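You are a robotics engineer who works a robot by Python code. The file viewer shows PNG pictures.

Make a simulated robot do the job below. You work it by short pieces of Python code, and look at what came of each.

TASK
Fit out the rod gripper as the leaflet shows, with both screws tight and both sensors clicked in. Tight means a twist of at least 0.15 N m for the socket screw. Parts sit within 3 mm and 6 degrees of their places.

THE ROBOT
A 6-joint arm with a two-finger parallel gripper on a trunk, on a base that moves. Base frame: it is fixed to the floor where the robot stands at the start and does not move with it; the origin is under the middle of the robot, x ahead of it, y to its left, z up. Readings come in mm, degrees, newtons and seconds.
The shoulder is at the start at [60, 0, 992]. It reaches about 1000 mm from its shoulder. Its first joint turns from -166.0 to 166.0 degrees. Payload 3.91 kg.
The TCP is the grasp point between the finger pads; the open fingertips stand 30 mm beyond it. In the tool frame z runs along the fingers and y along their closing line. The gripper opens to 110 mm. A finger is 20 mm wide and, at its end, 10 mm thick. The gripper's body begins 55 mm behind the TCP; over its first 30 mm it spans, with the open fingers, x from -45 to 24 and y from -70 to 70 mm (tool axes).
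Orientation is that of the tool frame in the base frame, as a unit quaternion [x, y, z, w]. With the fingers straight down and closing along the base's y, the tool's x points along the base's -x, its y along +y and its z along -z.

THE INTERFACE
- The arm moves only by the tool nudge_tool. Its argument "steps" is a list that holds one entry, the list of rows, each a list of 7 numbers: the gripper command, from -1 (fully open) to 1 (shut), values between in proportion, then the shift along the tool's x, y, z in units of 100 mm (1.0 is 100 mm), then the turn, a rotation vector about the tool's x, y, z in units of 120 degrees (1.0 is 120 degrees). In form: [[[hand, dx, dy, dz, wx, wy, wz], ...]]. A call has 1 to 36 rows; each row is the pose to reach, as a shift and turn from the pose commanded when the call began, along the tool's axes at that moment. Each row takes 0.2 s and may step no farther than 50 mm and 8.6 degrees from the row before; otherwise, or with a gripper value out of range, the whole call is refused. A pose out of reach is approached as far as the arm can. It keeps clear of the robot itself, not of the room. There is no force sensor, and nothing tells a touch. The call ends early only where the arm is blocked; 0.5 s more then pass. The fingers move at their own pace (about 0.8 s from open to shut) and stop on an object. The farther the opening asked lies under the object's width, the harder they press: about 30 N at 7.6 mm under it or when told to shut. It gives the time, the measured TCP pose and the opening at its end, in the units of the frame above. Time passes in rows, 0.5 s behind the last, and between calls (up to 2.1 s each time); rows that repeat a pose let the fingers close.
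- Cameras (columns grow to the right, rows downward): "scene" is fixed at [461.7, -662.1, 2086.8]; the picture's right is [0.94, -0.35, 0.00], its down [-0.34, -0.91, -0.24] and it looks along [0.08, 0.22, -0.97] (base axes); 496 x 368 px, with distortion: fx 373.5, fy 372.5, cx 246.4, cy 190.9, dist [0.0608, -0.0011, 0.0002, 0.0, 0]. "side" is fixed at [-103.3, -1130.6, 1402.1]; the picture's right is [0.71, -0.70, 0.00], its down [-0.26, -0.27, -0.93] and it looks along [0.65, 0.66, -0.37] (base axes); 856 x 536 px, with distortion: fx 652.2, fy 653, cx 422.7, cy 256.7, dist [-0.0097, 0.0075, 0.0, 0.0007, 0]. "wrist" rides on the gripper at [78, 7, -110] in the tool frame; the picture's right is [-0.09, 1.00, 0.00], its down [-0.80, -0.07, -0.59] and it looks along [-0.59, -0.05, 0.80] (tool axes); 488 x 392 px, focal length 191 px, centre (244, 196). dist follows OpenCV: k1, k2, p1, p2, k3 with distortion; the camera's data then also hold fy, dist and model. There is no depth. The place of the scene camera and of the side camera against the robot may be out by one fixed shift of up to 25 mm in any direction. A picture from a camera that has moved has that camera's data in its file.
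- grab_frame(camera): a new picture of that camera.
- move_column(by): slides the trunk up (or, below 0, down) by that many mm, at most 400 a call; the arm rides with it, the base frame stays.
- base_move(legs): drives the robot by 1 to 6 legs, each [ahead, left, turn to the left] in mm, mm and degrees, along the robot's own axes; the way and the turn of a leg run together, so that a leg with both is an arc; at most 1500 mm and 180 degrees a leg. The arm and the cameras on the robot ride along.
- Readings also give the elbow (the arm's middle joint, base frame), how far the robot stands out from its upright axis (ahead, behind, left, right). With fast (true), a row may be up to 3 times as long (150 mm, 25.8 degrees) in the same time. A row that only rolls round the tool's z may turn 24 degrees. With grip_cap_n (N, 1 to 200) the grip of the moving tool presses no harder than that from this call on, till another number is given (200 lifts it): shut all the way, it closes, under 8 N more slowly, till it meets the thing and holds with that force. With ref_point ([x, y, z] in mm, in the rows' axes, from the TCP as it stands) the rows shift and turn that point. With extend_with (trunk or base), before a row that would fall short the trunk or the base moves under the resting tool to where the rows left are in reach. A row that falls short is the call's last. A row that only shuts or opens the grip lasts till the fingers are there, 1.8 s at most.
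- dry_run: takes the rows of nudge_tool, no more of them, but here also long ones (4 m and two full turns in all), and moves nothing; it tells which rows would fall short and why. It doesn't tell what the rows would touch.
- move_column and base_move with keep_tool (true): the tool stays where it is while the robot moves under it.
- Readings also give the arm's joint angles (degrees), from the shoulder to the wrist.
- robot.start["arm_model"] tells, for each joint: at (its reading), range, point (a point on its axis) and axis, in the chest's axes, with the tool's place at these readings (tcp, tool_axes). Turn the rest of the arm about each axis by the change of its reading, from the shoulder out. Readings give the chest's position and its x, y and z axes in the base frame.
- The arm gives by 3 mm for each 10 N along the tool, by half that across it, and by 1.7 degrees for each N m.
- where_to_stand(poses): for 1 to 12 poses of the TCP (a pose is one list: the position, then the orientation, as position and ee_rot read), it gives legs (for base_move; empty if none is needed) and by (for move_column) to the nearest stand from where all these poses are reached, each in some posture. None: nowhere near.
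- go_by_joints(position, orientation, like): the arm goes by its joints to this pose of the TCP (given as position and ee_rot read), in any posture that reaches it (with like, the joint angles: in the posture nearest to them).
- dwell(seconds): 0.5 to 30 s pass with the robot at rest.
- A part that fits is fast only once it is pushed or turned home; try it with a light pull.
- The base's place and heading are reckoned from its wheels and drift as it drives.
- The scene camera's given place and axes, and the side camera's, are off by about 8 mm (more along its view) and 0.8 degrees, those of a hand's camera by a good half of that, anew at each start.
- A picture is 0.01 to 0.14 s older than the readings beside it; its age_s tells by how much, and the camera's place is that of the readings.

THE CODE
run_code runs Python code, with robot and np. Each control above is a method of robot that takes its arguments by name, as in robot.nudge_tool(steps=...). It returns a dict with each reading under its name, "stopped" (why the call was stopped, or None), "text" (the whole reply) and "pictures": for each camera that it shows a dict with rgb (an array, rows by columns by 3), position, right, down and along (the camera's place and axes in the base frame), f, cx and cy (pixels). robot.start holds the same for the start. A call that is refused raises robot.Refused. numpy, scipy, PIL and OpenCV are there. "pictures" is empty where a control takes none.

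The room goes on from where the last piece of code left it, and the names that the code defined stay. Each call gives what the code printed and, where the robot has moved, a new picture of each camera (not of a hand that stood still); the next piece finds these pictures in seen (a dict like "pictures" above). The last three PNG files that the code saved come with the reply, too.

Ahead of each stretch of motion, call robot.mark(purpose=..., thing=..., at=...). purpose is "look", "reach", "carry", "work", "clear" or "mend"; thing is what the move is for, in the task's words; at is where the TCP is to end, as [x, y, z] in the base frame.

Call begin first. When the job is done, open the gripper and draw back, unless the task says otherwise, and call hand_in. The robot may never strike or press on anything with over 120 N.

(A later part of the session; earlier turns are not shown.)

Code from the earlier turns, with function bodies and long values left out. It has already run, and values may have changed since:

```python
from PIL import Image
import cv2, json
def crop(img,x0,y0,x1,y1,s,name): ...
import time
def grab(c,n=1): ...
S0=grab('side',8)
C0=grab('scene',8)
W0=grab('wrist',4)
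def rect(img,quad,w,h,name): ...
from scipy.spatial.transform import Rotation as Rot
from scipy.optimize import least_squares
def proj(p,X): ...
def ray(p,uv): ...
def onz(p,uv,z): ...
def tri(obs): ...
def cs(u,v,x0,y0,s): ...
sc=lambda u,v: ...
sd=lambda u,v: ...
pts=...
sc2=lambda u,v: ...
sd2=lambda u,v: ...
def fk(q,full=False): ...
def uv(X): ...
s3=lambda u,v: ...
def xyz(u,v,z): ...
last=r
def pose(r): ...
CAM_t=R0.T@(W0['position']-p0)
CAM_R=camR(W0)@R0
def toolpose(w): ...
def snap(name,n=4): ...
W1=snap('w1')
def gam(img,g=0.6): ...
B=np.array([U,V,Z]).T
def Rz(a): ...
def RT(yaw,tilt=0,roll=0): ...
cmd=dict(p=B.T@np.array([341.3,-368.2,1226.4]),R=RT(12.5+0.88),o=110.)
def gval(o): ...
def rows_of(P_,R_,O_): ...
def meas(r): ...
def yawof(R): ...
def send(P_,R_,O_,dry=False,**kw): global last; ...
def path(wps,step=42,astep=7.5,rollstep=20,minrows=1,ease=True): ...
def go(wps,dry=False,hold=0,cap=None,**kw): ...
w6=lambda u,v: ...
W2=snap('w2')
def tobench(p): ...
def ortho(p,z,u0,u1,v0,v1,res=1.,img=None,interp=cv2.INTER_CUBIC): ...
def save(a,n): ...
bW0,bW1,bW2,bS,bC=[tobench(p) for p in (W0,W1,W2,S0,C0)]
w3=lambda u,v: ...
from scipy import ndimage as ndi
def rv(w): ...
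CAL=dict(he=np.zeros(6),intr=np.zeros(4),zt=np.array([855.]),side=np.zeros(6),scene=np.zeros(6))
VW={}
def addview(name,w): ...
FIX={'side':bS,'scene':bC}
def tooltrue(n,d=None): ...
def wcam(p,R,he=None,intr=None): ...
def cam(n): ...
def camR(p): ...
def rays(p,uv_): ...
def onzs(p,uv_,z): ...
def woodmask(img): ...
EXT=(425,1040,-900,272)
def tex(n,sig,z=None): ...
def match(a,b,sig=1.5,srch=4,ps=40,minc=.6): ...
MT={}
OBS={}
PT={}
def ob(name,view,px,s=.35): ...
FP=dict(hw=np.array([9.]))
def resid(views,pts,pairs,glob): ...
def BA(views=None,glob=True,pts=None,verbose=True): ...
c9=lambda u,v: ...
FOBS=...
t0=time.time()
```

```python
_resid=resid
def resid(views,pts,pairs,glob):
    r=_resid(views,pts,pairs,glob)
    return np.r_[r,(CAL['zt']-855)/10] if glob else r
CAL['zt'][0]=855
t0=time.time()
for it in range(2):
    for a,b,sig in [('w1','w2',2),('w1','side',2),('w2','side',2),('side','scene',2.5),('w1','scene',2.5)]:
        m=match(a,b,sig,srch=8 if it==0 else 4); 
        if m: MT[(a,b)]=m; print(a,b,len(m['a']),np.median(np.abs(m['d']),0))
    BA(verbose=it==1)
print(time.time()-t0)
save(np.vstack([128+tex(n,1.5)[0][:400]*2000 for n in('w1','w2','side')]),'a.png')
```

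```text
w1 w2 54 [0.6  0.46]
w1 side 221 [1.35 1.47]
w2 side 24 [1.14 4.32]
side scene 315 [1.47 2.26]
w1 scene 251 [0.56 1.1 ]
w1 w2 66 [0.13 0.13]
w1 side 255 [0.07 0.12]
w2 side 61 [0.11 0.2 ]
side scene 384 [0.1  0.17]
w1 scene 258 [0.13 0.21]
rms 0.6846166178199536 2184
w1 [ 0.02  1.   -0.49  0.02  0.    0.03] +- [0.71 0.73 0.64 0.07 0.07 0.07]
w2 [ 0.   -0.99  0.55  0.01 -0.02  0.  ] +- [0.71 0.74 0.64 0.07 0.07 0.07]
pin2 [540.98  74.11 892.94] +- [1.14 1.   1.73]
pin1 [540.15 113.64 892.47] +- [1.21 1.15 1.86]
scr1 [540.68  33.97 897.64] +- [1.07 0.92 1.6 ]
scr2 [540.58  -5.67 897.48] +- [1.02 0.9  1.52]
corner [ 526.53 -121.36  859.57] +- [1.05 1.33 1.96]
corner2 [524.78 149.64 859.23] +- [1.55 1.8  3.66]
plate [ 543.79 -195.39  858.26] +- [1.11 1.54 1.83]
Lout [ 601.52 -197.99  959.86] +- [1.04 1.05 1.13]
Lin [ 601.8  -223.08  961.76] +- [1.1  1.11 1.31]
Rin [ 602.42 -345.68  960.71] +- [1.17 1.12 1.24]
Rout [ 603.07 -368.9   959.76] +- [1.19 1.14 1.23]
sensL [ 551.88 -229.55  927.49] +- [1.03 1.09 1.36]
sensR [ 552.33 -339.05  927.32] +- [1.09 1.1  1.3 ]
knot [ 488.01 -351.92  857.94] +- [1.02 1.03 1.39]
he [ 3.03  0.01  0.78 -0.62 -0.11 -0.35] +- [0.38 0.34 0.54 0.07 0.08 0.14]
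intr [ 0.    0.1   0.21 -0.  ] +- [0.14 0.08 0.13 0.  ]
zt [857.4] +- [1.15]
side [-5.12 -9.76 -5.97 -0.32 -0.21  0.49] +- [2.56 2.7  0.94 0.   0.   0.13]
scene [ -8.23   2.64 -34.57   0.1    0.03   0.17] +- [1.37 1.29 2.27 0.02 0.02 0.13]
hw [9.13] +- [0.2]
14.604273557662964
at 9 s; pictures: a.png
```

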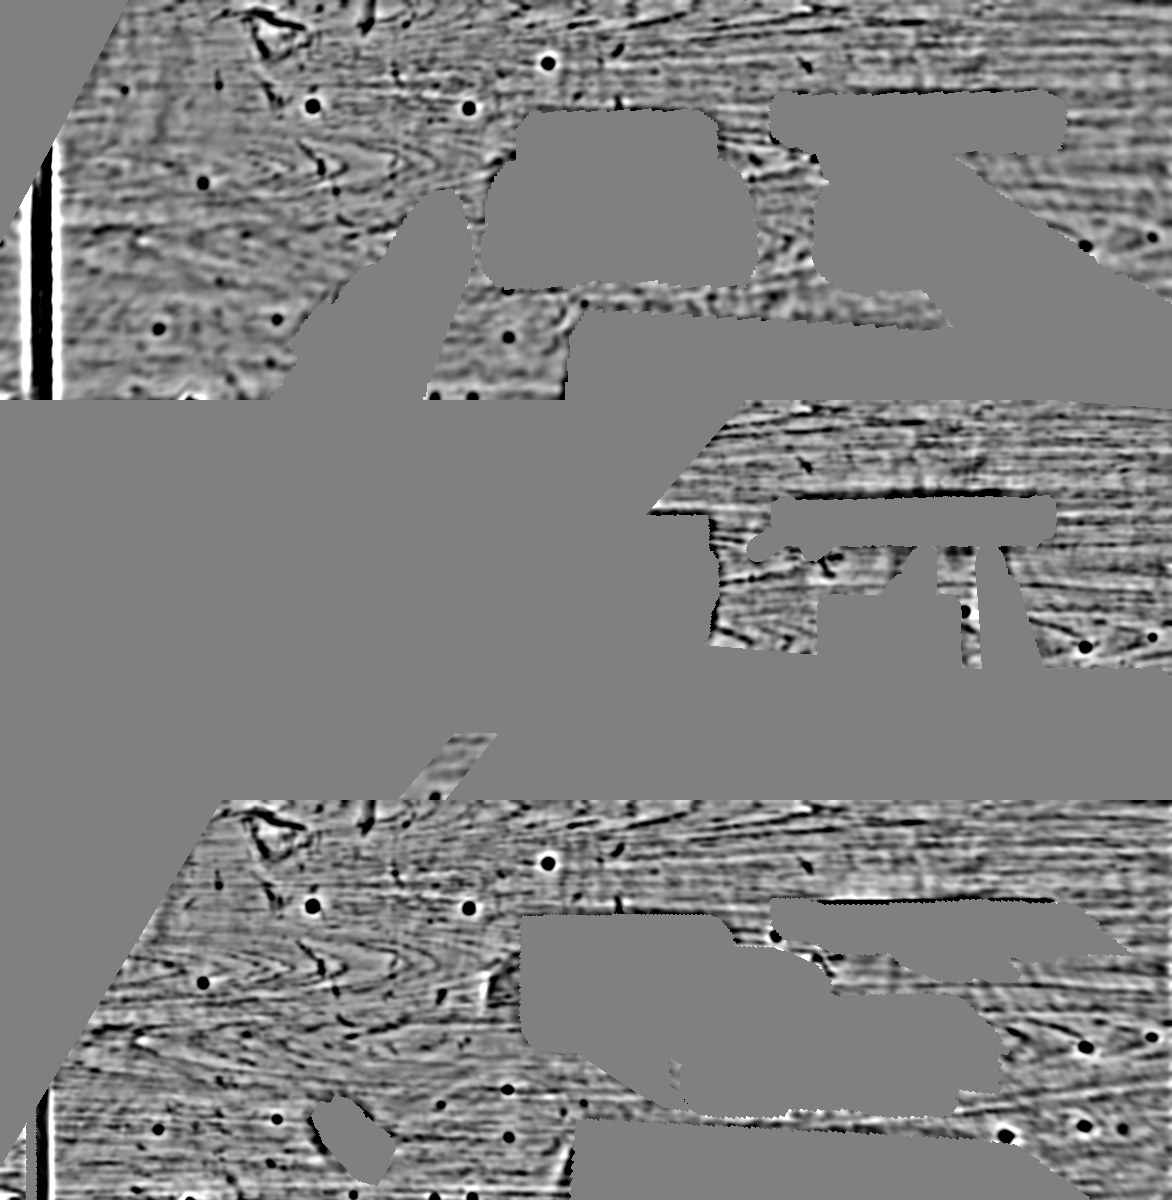

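```python
def circ(c,r,n=40,R=None):
    a=np.linspace(0,2*np.pi,n); P_=np.c_[r*np.cos(a),r*np.sin(a),0*a]
    return np.asarray(c,float)+(P_ if R is None else P_@R.T)
def rectl(u0,u1,v0,v1,z): return np.array([[u0,v0,z],[u1,v0,z],[u1,v1,z],[u0,v1,z],[u0,v0,z]],float)
def show(c,box,s,lines=(),name='a.png',g=.7,img=None,col=(255,0,0)):
    if isinstance(c,str): c=cam(c)
    x0,y0,x1,y1=[int(round(b)) for b in box]
    im=gam(c['rgb'] if img is None else img,g).astype(np.float32)
    M=np.float32([[1/s,0,x0-.5+.5/s],[0,1/s,y0-.5+.5/s]])
    im=np.ascontiguousarray(np.clip(cv2.warpAffine(im,M,(int((x1-x0)*s),int((y1-y0)*s)),flags=cv2.INTER_CUBIC|cv2.WARP_INVERSE_MAP),0,255).astype(np.uint8))
    for L in lines:
        cl=col
        if isinstance(L,tuple): L,cl=L
        q=(proj(c,L)+.5-[x0,y0])*s-.5
        cv2.polylines(im,[np.round(q*16).astype(np.int32)],False,cl,1,cv2.LINE_AA,4)
    if name: Image.fromarray(im).save(name)
    return im
s10=lambda u,v:cs(u,v,255,235,10)
print(tri([(cam('w2'),c9(1196,108)),(cam('side'),s10(100,207))]))
print(tri([(cam('w2'),w3(303,437)),(cam('side'),s10(530,622))]))
for z in (873,875): print(onzs(cam('w2'),np.array([c9(1196,108),c9(1180,346),w3(303,437),c9(733,272),c9(1037,245)]),z))
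for z in (891,893,895): print(onzs(cam('w2'),np.array([c9(740,322),c9(1060,294)]),z))
L=[circ((540.5,74.2,873.5),5),circ((540.5,74.2,893),5),circ((540.3,113.7,873.5),5),circ((540.3,113.7,893),5),circ((540.6,34.4,897.5),5),circ((540.7,-5.3,897.5),5)]
show('w2',(170,115,320,205),9,L); show('side',(255,235,335,315),12,L,'b.png')
```

```text
(array([524.71, 132.93, 875.01]), [array([-0.06,  0.3 ]), array([-0.14,  0.05])])
(array([ 526.37, -103.55,  875.02]), [array([-0.03, -0.3 ]), array([ 0.16, -0.1 ])])
[[ 525.03  133.53  873.  ]
 [ 557.27  134.62  873.  ]
 [ 527.4  -105.31  873.  ]
 [ 541.68   74.08  873.  ]
 [ 541.29  114.36  873.  ]]
[[ 524.38  132.97  875.  ]
 [ 556.33  134.05  875.  ]
 [ 526.74 -103.72  875.  ]
 [ 540.88   74.05  875.  ]
 [ 540.5   113.97  875.  ]]
[[541.07  74.32 891.  ]
 [540.68 113.96 891.  ]]
[[540.21  74.29 893.  ]
 [539.83 113.53 893.  ]]
[[539.35  74.25 895.  ]
 [538.97 113.11 895.  ]]
at 9 s; pictures: a.png, b.png
```

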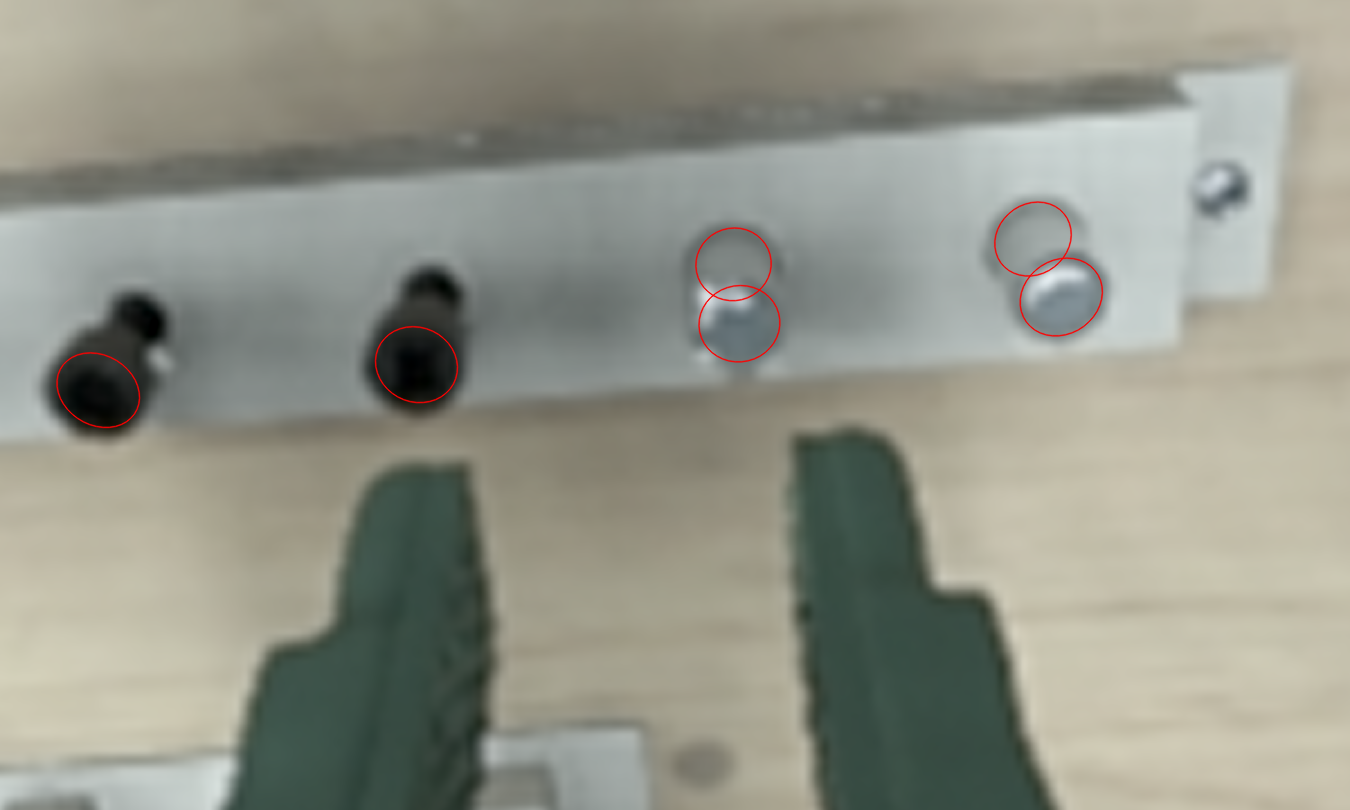

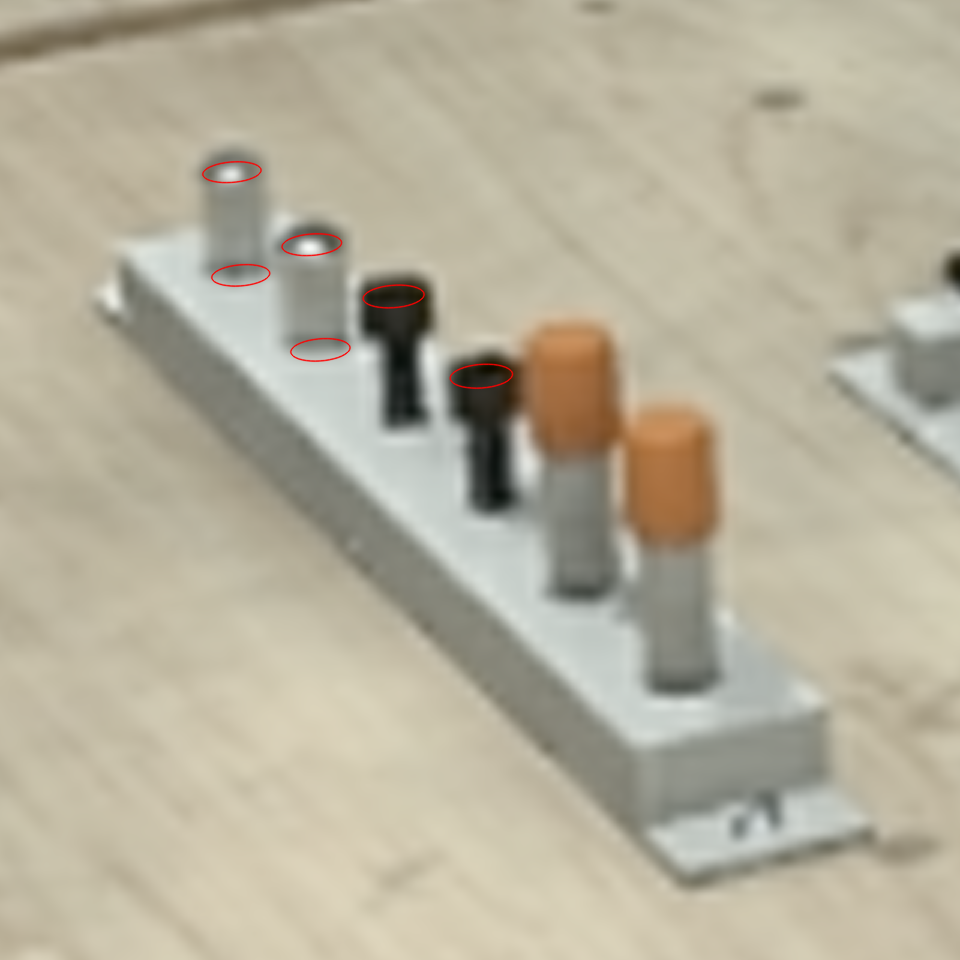

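```python
def state(n):
    p,R=tooltrue(n); e=Rot.from_matrix(R@VW[n]['cmd']['R'].T).as_rotvec(degrees=True)
    print(n,'true',p,'true-cmd',p-VW[n]['cmd']['p'],'rot-cmd',e,'d',VW[n]['d'],'meas-true',VW[n]['meas'][0]-p); return p,R
_TC={}
def look(n,refs=None,nf=4,sig=1.2):
    w=snap(n,nf); addview(n,w)
    if refs is None:
        c=cam(n)['position']; o=[k for k in VW if k!=n]
        refs=sorted(o,key=lambda k:np.linalg.norm(cam(k)['position']-c))[:3]
    for it in range(2):
        for a in refs:
            if (a,n) in MT: del MT[(a,n)]
            m=match(a,n,sig if cam(a)['position'][2]<1250 else 2,srch=5 if it==0 else 3)
            if m: MT[(a,n)]=m
            if it==1: print('  match',a,0 if not m else (len(m['a']),np.median(np.abs(m['d']),0)))
        s=BA([n],glob=False,verbose=False)
    print('  sd',np.sqrt(np.diag(np.linalg.pinv(s.jac.T@s.jac))))
    return state(n)
p,R=state('w2')
off=p-cmd['p']
Rfix=rv([.3,-.15,0])@RT(0)
tgt=np.array([540.6,74.2,910.])
# turning the hand level moves no TCP, so only the shift is corrected
go([(tgt-off+[0,0,35],Rfix,26),(tgt-off,Rfix,26)],step=25)
look('w3')
show('w3',(170,115,320,225),9,[circ((540.6,74.2,893),6),circ((540.6,74.2,875),6)])
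```

```text
w2 true [534.18  62.94 984.57] true-cmd [-2.82 -3.06 -0.43] rot-cmd [-0.23  0.14  0.13] d [ 0.   -0.99  0.55  0.01 -0.02  0.  ] meas-true [0.69 2.68 0.03]
n=4 t=10.7 cmd=[543.42  77.26 910.43] meas-cmd=[ 0.01  1.53 -0.43] rot=[-0.16 -0.07  0.33] open=26.0 q=[-55.5, 70.1, 0.0, 42.2, -0.2, 67.3, 68.8] stop=None
  match w2 (43, array([0.03, 0.1 ]))
  match w1 (32, array([0.12, 0.15]))
  sd [0.03 0.06 0.04 0.03 0.03 0.01]
w3 true [541.77  76.1  911.23] true-cmd [-1.65 -1.16  0.8 ] rot-cmd [-0.06 -0.14  0.11] d [-0.33 -1.57  0.63 -0.04 -0.04 -0.09] meas-true [ 1.66  2.69 -1.23]
at 11 s; pictures: scene, wrist, side, a.png
```

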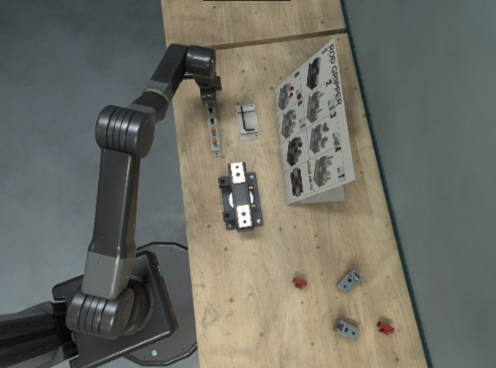

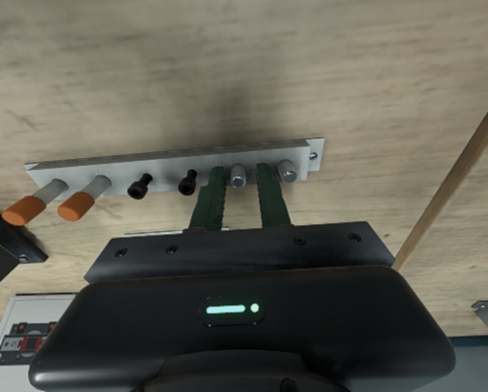

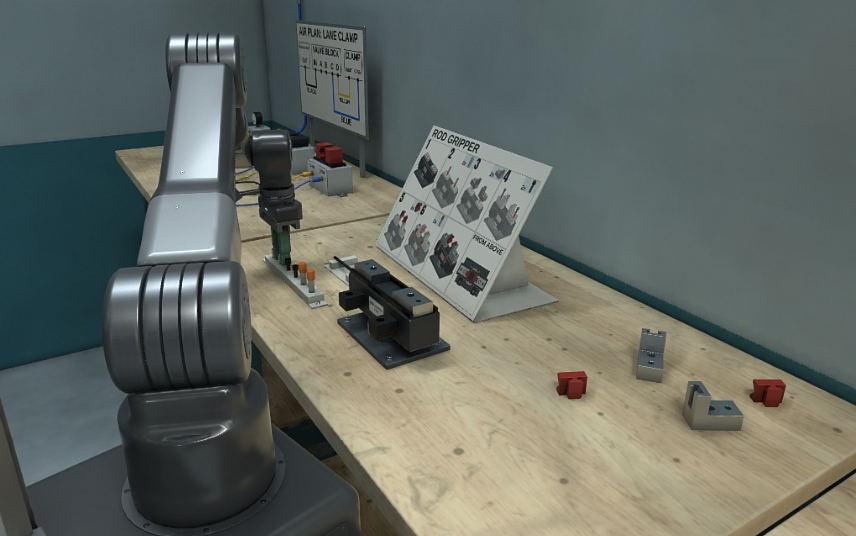

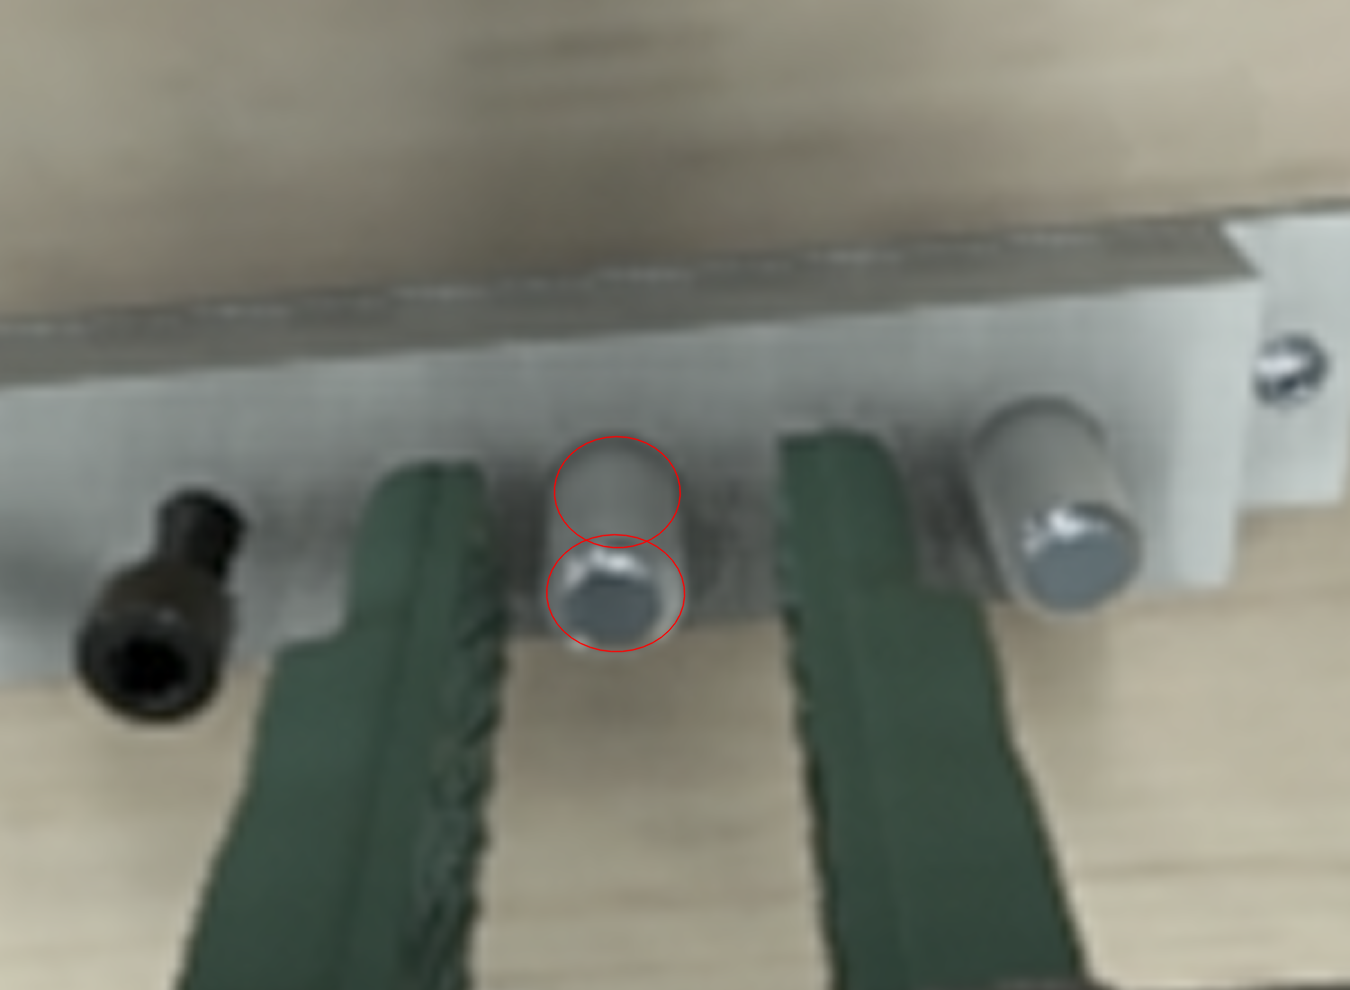

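```python
def cat(*segs):
    P_,R_,O_=[],[],[]
    for s in segs: P_+=s[0]; R_+=s[1]; O_+=s[2]
    return P_,R_,O_
def frm(p,R,o,wps,**kw):
    sv=dict(cmd); cmd.update(p=np.array(p,float),R=R,o=o)
    try: return path(wps,**kw)
    finally: cmd.update(sv)
pg=cmd['p']+[-1.1,-1.8,-.7]; Rg=cmd['R']
send([pg,pg,pg],[Rg]*3,[20,0,0])
look('w4')
robot.mark(purpose='carry',thing='first dowel pin',at=xyz(602,-223,996).tolist())
a=([pg+[0,0,6],pg+[0,0,18]],[Rg]*2,[0,0])
b=frm(pg+[0,0,18],Rg,0,[(pg+[0,0,50],Rg,0),((575,-90,1030),RT(0),0),((603,-222,1030),RT(0),0)])
send(*cat(a,b))
look('w5')
show('w4',(190,135,290,215),12,[circ((540.6,74.2,893),6),circ((540.6,74.2,875),6)])
show('w5',(60,90,340,235),5,[circ(PT['Lin'],6),circ(PT['Rin'],6)],'b.png')
```

```text
n=3 t=11.6 cmd=[542.32  75.46 909.73] meas-cmd=[-0.46  1.65  0.47] rot=[-0.17  0.05  0.21] open=10.4 q=[-55.5, 69.9, 0.0, 42.6, -0.1, 67.1, 68.8] stop=None
  match w3 (43, array([0.02, 0.04]))
  match w2 (45, array([0.02, 0.12]))
  match w1 (32, array([0.1 , 0.14]))
  sd [0.02 0.03 0.02 0.01 0.02 0.  ]
w4 true [541.14  74.53 911.07] true-cmd [-1.18 -0.93  1.34] rot-cmd [-0.14 -0.09  0.1 ] d [-1.27 -1.48 -0.5   0.04  0.04  0.04] meas-true [ 0.72  2.58 -0.87]
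n=13 t=14.6 cmd=[ 603. -222. 1030.] meas-cmd=[ 0.2   3.48 -2.2 ] rot=[ 0.01 -0.11  0.1 ] open=10.4 q=[-36.0, 38.3, 0.0, 85.4, -0.2, 56.1, 49.4] stop=None
  match w1 (58, array([0.13, 0.15]))
  match w2 (8, array([0.1 , 0.02]))
  match w4 0
  sd [0.12 0.1  0.08 0.02 0.04 0.01]
w5 true [ 602.46 -219.13 1028.19] true-cmd [-0.54  2.87 -1.81] rot-cmd [ 0.04 -0.17  0.09] d [-0.79  0.02 -0.47 -0.03 -0.05 -0.04] meas-true [ 0.73  0.61 -0.39]
at 15 s; pictures: scene, wrist, side, a.png, b.png
```

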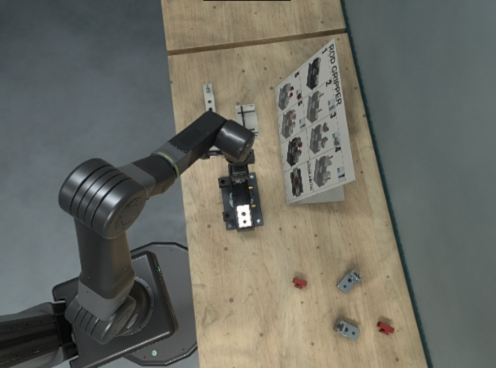

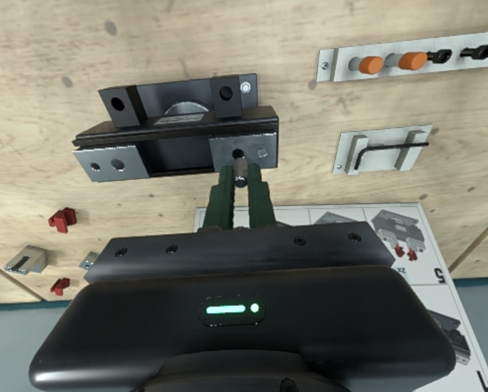

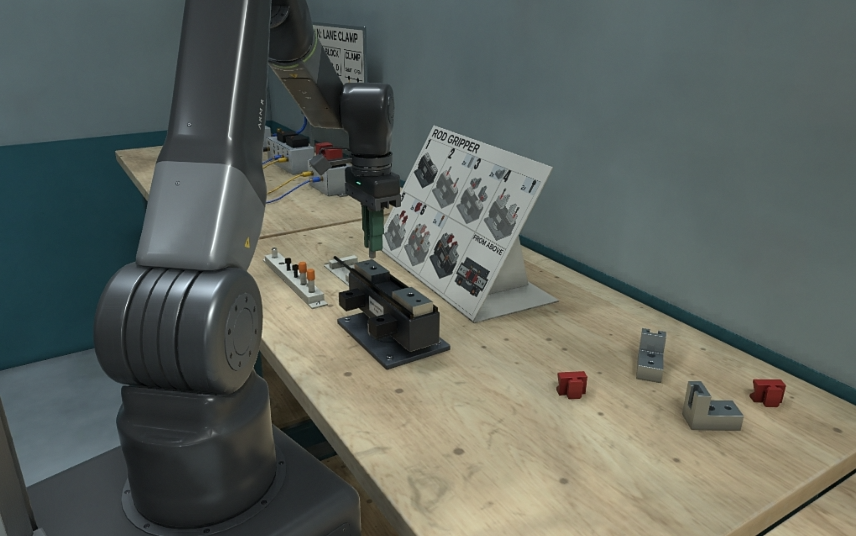

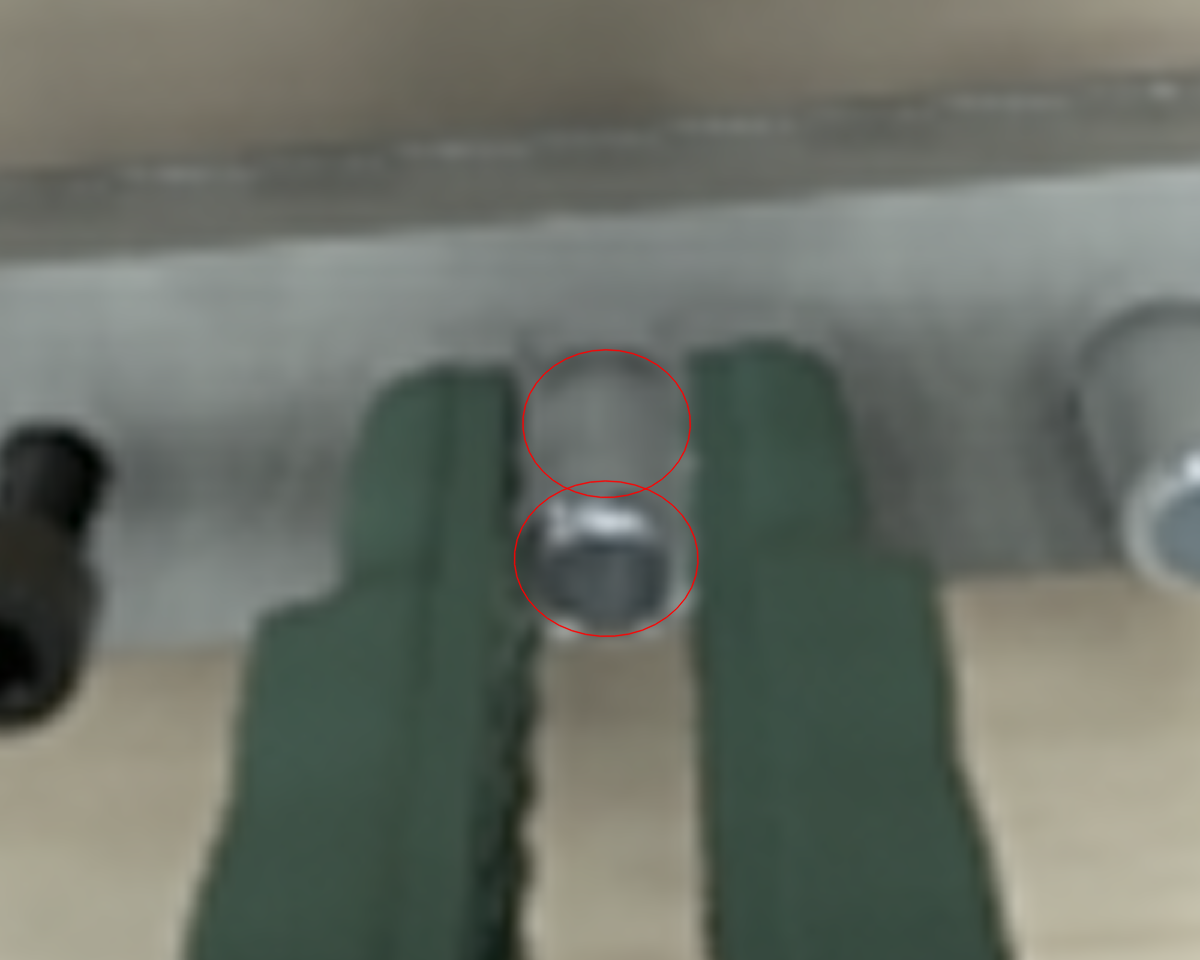

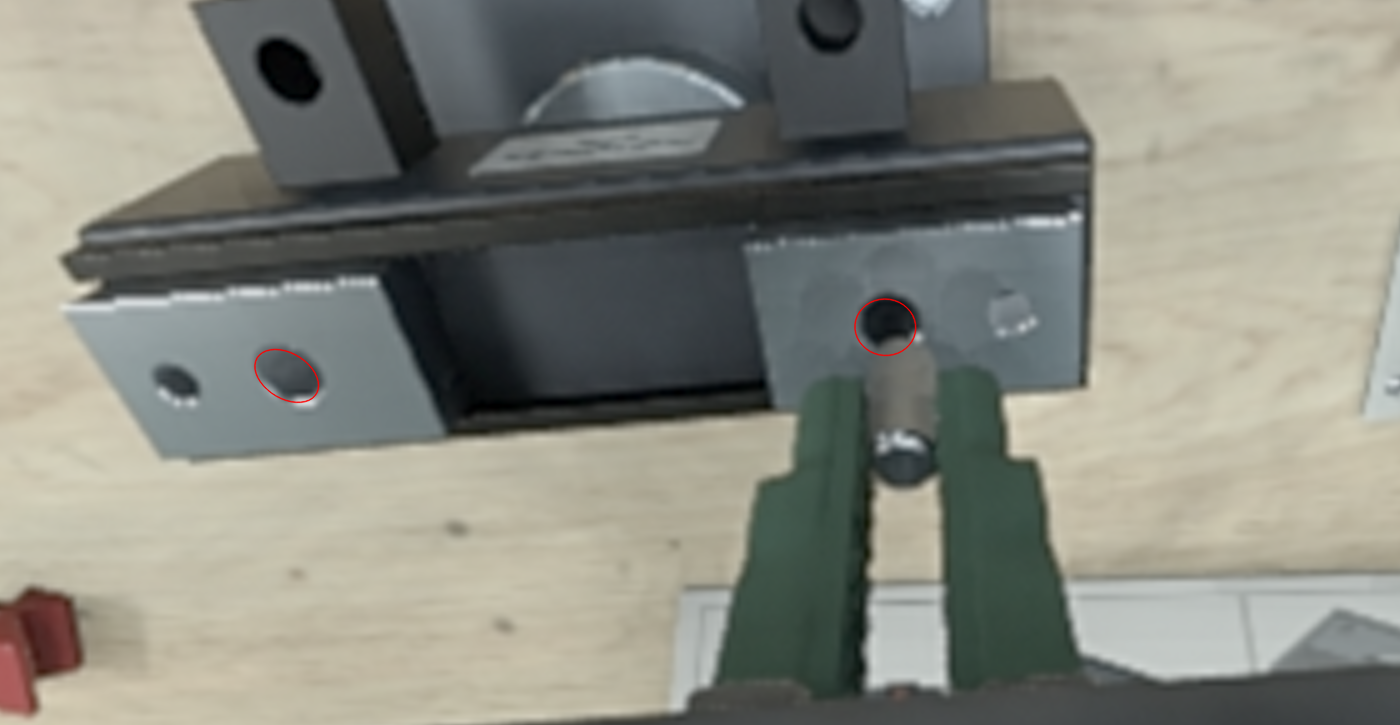

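```python
for a,b,sig in [('w5','side',1.6),('w5','scene',2.5)]:
    m=match(a,b,sig,srch=4); MT[(a,b)]=m; print(len(m['a']))
b5=lambda u,v:cs(u,v,60,90,5)
ob('Lin','w5',b5(890,323),.3); ob('Rin','w5',b5(291,378),.3); ob('Rout','w5',b5(177,385),.3); ob('Lout','w5',b5(1013,313),.3); ob('sensL','w5',b5(830,22),.3); ob('sensR','w5',b5(289,69),.3)
t0=time.time(); BA(); print(time.time()-t0)
def oshow(views,z,u0,u1,v0,v1,res,lines=(),name='a.png',g=.7,stack=0):
    ims=[]
    for n in views:
        c=cam(n) if isinstance(n,str) else n
        im=np.ascontiguousarray(np.clip(gam(ortho(c,z,u0,u1,v0,v1,res),g),0,255).astype(np.uint8))
        for L in lines:
            q=np.c_[(L[:,1]-v0)/res,(L[:,0]-u0)/res]; cv2.polylines(im,[np.round(q*16).astype(np.int32)],False,(255,0,0),1,cv2.LINE_AA,4)
        for vv in np.arange(np.ceil(v0/10)*10,v1,10):
            x=int(round((vv-v0)/res)); cv2.line(im,(x,0),(x,6),(255,255,0),1); cv2.putText(im,str(int(vv)),(x-14,17),0,.33,(255,255,0))
        for uu in np.arange(np.ceil(u0/10)*10,u1,10):
            y=int(round((uu-u0)/res)); cv2.line(im,(0,y),(6,y),(255,255,0),1); cv2.putText(im,str(int(uu)),(8,y+4),0,.33,(255,255,0))
        ims.append(im)
    Image.fromarray(np.concatenate(ims,stack)).save(name)
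oshow(['w5','w1','w2','side'],960.5,578,626,-390,-175,.15,[circ(PT['Lin'],6),circ(PT['Rin'],6),circ(PT['Lout'],4),circ(PT['Rout'],4)])
```

```text
76
100
rms 0.6998699986112621 3088
w1 [ 0.25  1.36 -0.1   0.04  0.02  0.05] +- [0.57 0.58 0.52 0.05 0.05 0.04]
w2 [ 0.5  -0.19  0.61  0.01 -0.02  0.01] +- [0.42 0.42 0.36 0.05 0.05 0.04]
w3 [ 0.18 -0.85  0.6  -0.03 -0.04 -0.07] +- [0.43 0.43 0.4  0.05 0.05 0.04]
w4 [-0.77 -0.75 -0.53  0.05  0.04  0.05] +- [0.43 0.43 0.4  0.05 0.05 0.04]
w5 [-0.13  0.45 -0.51 -0.04 -0.01 -0.02] +- [0.48 0.47 0.36 0.05 0.05 0.04]
pin2 [541.61  74.86 892.69] +- [0.93 0.79 1.54]
pin1 [540.8  114.45 892.22] +- [0.99 0.93 1.68]
scr1 [541.31  34.66 897.4 ] +- [0.87 0.73 1.4 ]
scr2 [541.19  -5.04 897.24] +- [0.83 0.73 1.3 ]
corner [ 527.08 -120.93  859.3 ] +- [0.91 1.25 1.76]
corner2 [525.42 150.49 858.91] +- [1.38 1.65 3.57]
plate [ 544.33 -195.07  858.02] +- [0.97 1.47 1.62]
Lout [ 602.21 -197.39  959.93] +- [0.67 0.55 0.81]
Lin [ 602.14 -221.87  960.82] +- [0.73 0.58 0.97]
Rin [ 603.58 -345.06  960.21] +- [0.8  0.74 0.82]
Rout [ 603.36 -369.13  959.94] +- [0.82 0.77 0.81]
sensL [ 552.96 -229.11  927.17] +- [0.65 0.57 0.99]
sensR [ 552.67 -338.48  926.72] +- [0.75 0.71 0.87]
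knot [ 488.43 -351.78  857.66] +- [0.87 0.88 1.1 ]
he [ 3.02  0.18  0.81 -0.6  -0.1  -0.32] +- [0.36 0.27 0.53 0.05 0.06 0.11]
intr [ 0.01  0.18  0.15 -0.  ] +- [0.14 0.07 0.12 0.  ]
zt [857.12] +- [0.76]
side [ -5.43 -10.61  -5.5   -0.32  -0.21   0.47] +- [2.08 2.01 0.83 0.   0.   0.1 ]
scene [ -7.82   2.57 -33.15   0.09   0.03   0.16] +- [1.12 0.99 1.77 0.02 0.02 0.1 ]
hw [9.13] +- [0.2]
3.1292381286621094
at 15 s; pictures: a.png
```

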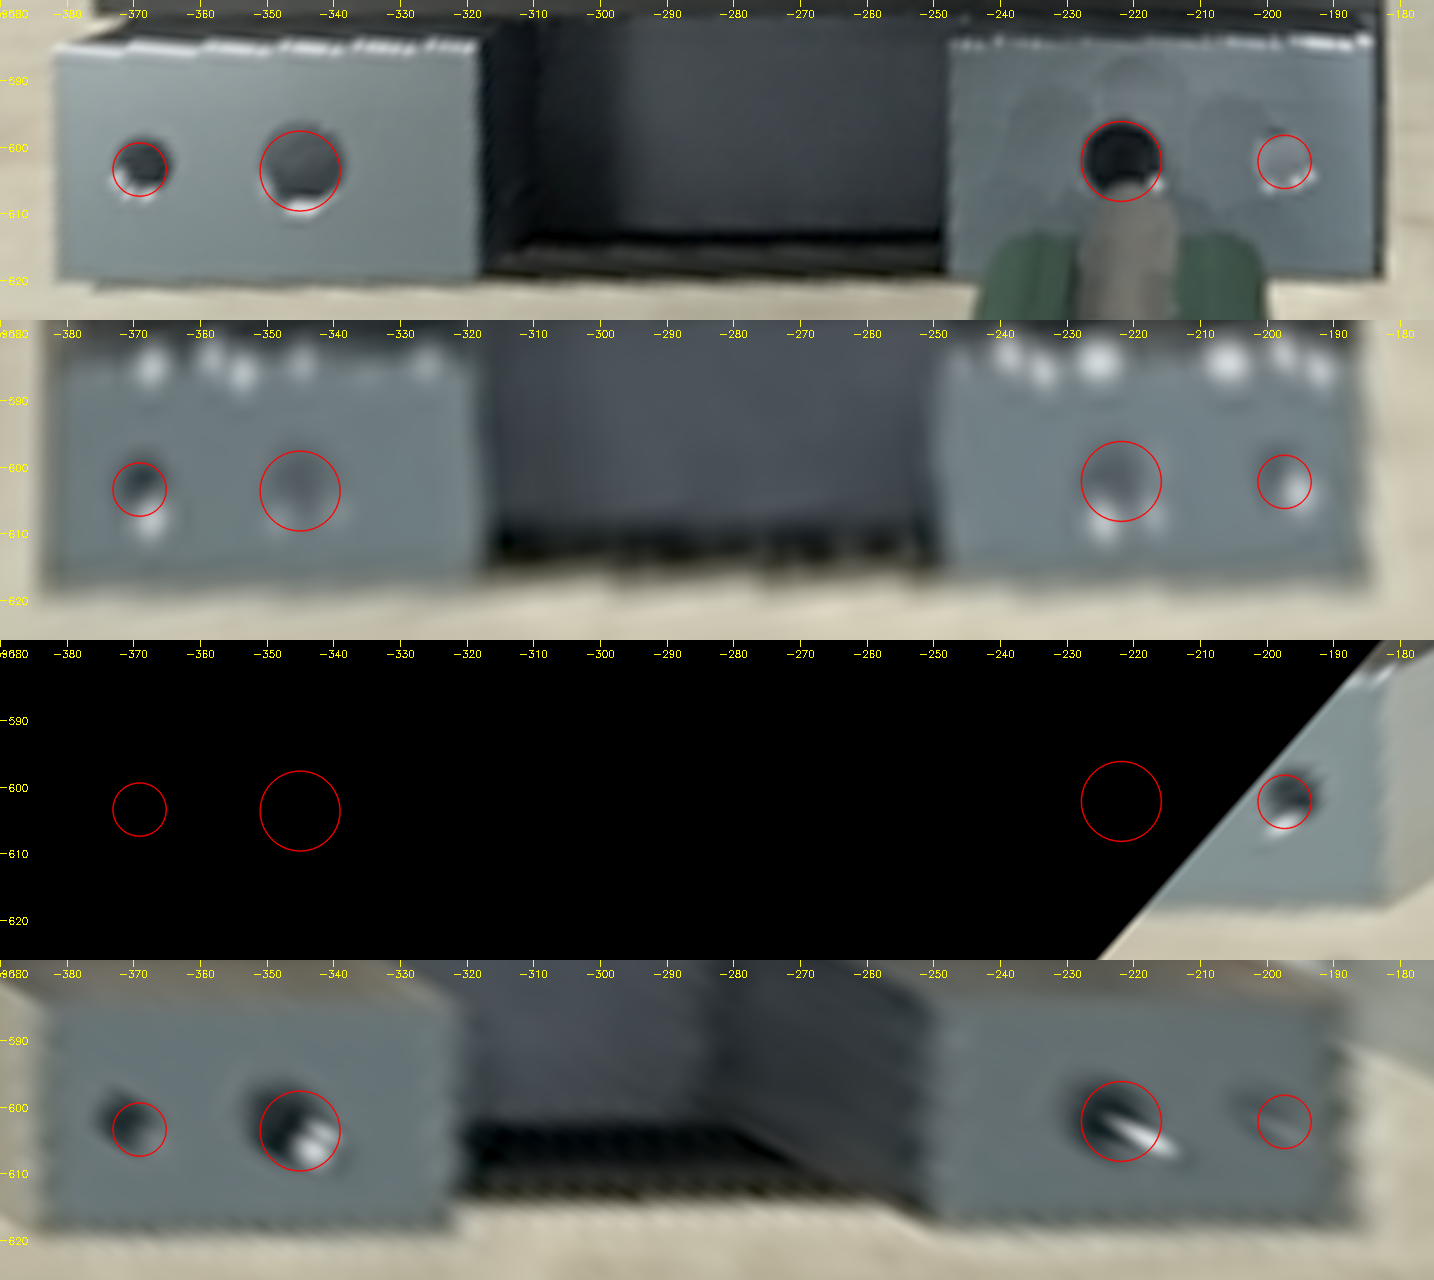

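```python
def tcam(n):
    c=wcam(np.zeros(3),np.eye(3)); c['rgb']=VW[n]['rgb']; return c
def intool(n,X): p,R=tooltrue(n); return (np.asarray(X,float)-p)@R
for n in('w3','w4'): print(n,onzs(cam(n),np.array([cs(616,590,170,115,9) if n=='w3' else cs(606,560,190,135,12)]),892.7))
print(intool('w4',[[541.2,74.9,892.7],[541.2,74.9,861]]))
L=[circ((0.3,0,18.4),6),circ((0.3,0,18.4),4.5),circ((0.3,0,48),6),circ((0.3,0,50),4.5)]
a=show(tcam('w4'),(220,140,260,195),18,L,None); b=show(tcam('w5'),(220,140,260,195),18,L,None)
save(np.hstack([a,b]),'a.png')
ZS=959.7
HL=np.array([602.4,-221.8,ZS])
oshow(['w5'],ZS,578,626,-255,-178,.06,[circ(HL,6.5),circ(HL+[-.1,24.3,0],4.2),rectl(584.4,620.4,-247.8,-183.8,ZS)],'b.png')
S=grab('side',4); cS=cam('side'); cS['rgb']=S['rgb']; p,R=tooltrue('w5')
show(cS,(350,225,400,285),14,[l@R.T+p for l in L]+[circ(HL,6.5)],'c.png')
```

```text
w3 [[540.81  74.99 892.7 ]]
w4 [[541.23  74.91 892.7 ]]
[[ 0.52 -0.4  18.33]
 [ 0.65 -0.5  50.03]]
at 15 s; pictures: a.png, b.png, c.png
```

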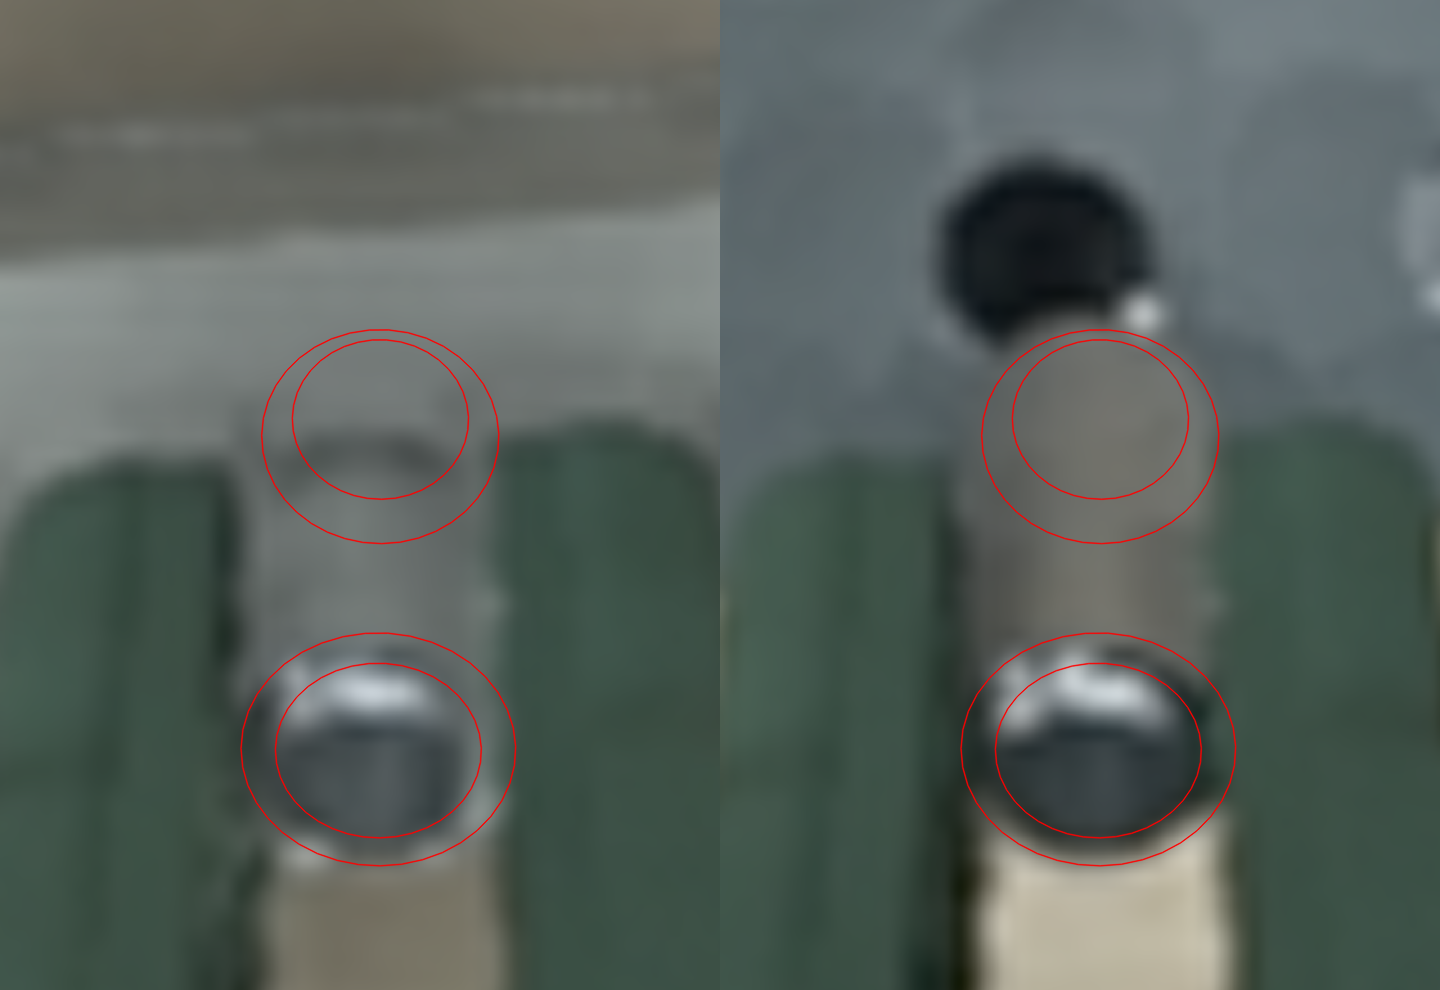

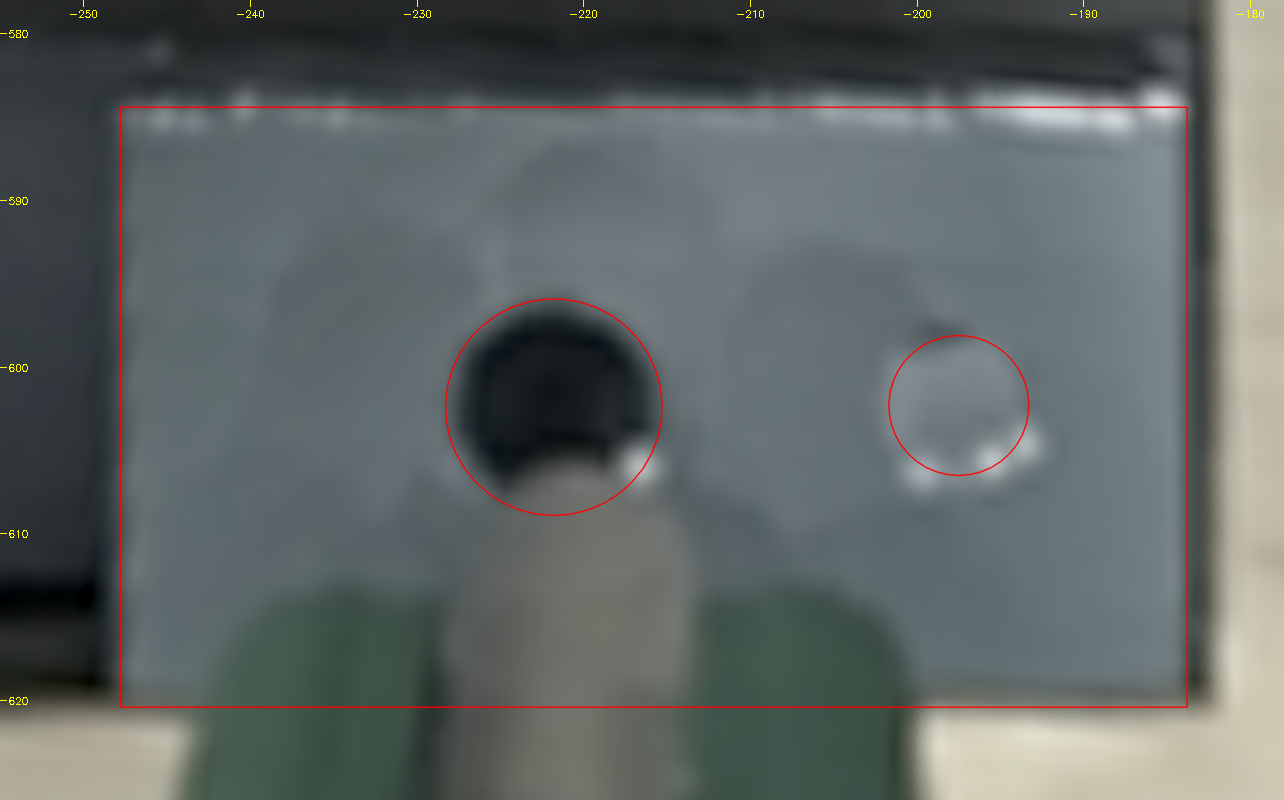

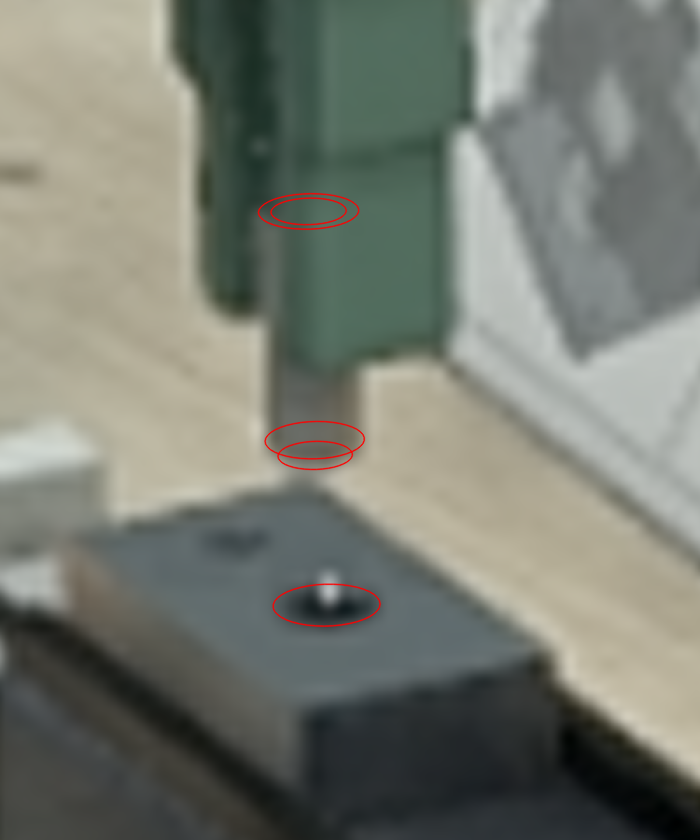

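```python
def aim(n,X,xt,Rw=None):
    """command pose that puts tool-frame point xt on X, using view n's true-vs-commanded offset"""
    p,R=tooltrue(n); c=VW[n]['cmd']; Rw=R if Rw is None else Rw
    return np.asarray(X,float)-Rw@np.asarray(xt,float)-(p-c['p']), Rw@R.T@c['R']
def where(n,xt): p,R=tooltrue(n); return p+R@np.asarray(xt,float)
pinT=np.array([.55,-.45,52.])
pt,Rt=aim('w5',HL+[0,0,2.5],pinT,RT(0))
go([(pt,Rt,0)],minrows=3)
look('w6'); print(where('w6',pinT)-HL)
show('w6',(210,130,270,195),16,[circ(HL,6.5)])
```

```text
n=3 t=15.7 cmd=[ 602.83 -224.64 1016.05] meas-cmd=[ 1.5   2.38 -0.05] rot=[-0.05 -0.37  0.21] open=10.4 q=[-35.6, 39.1, 0.0, 86.5, -0.2, 54.3, 49.1] stop=None
  match w5 (95, array([0.03, 0.06]))
  match w1 (51, array([0.14, 0.18]))
  match w2 (7, array([0.07, 0.12]))
  sd [0.02 0.02 0.01 0.   0.01 0.  ]
w6 true [ 603.37 -222.9  1016.28] true-cmd [0.54 1.74 0.23] rot-cmd [-0.   -0.27  0.23] d [-0.32  0.45  0.19  0.04 -0.01  0.05] meas-true [ 0.96  0.64 -0.28]
[ 0.55 -1.59  4.57]
at 16 s; pictures: scene, wrist, side, a.png
```

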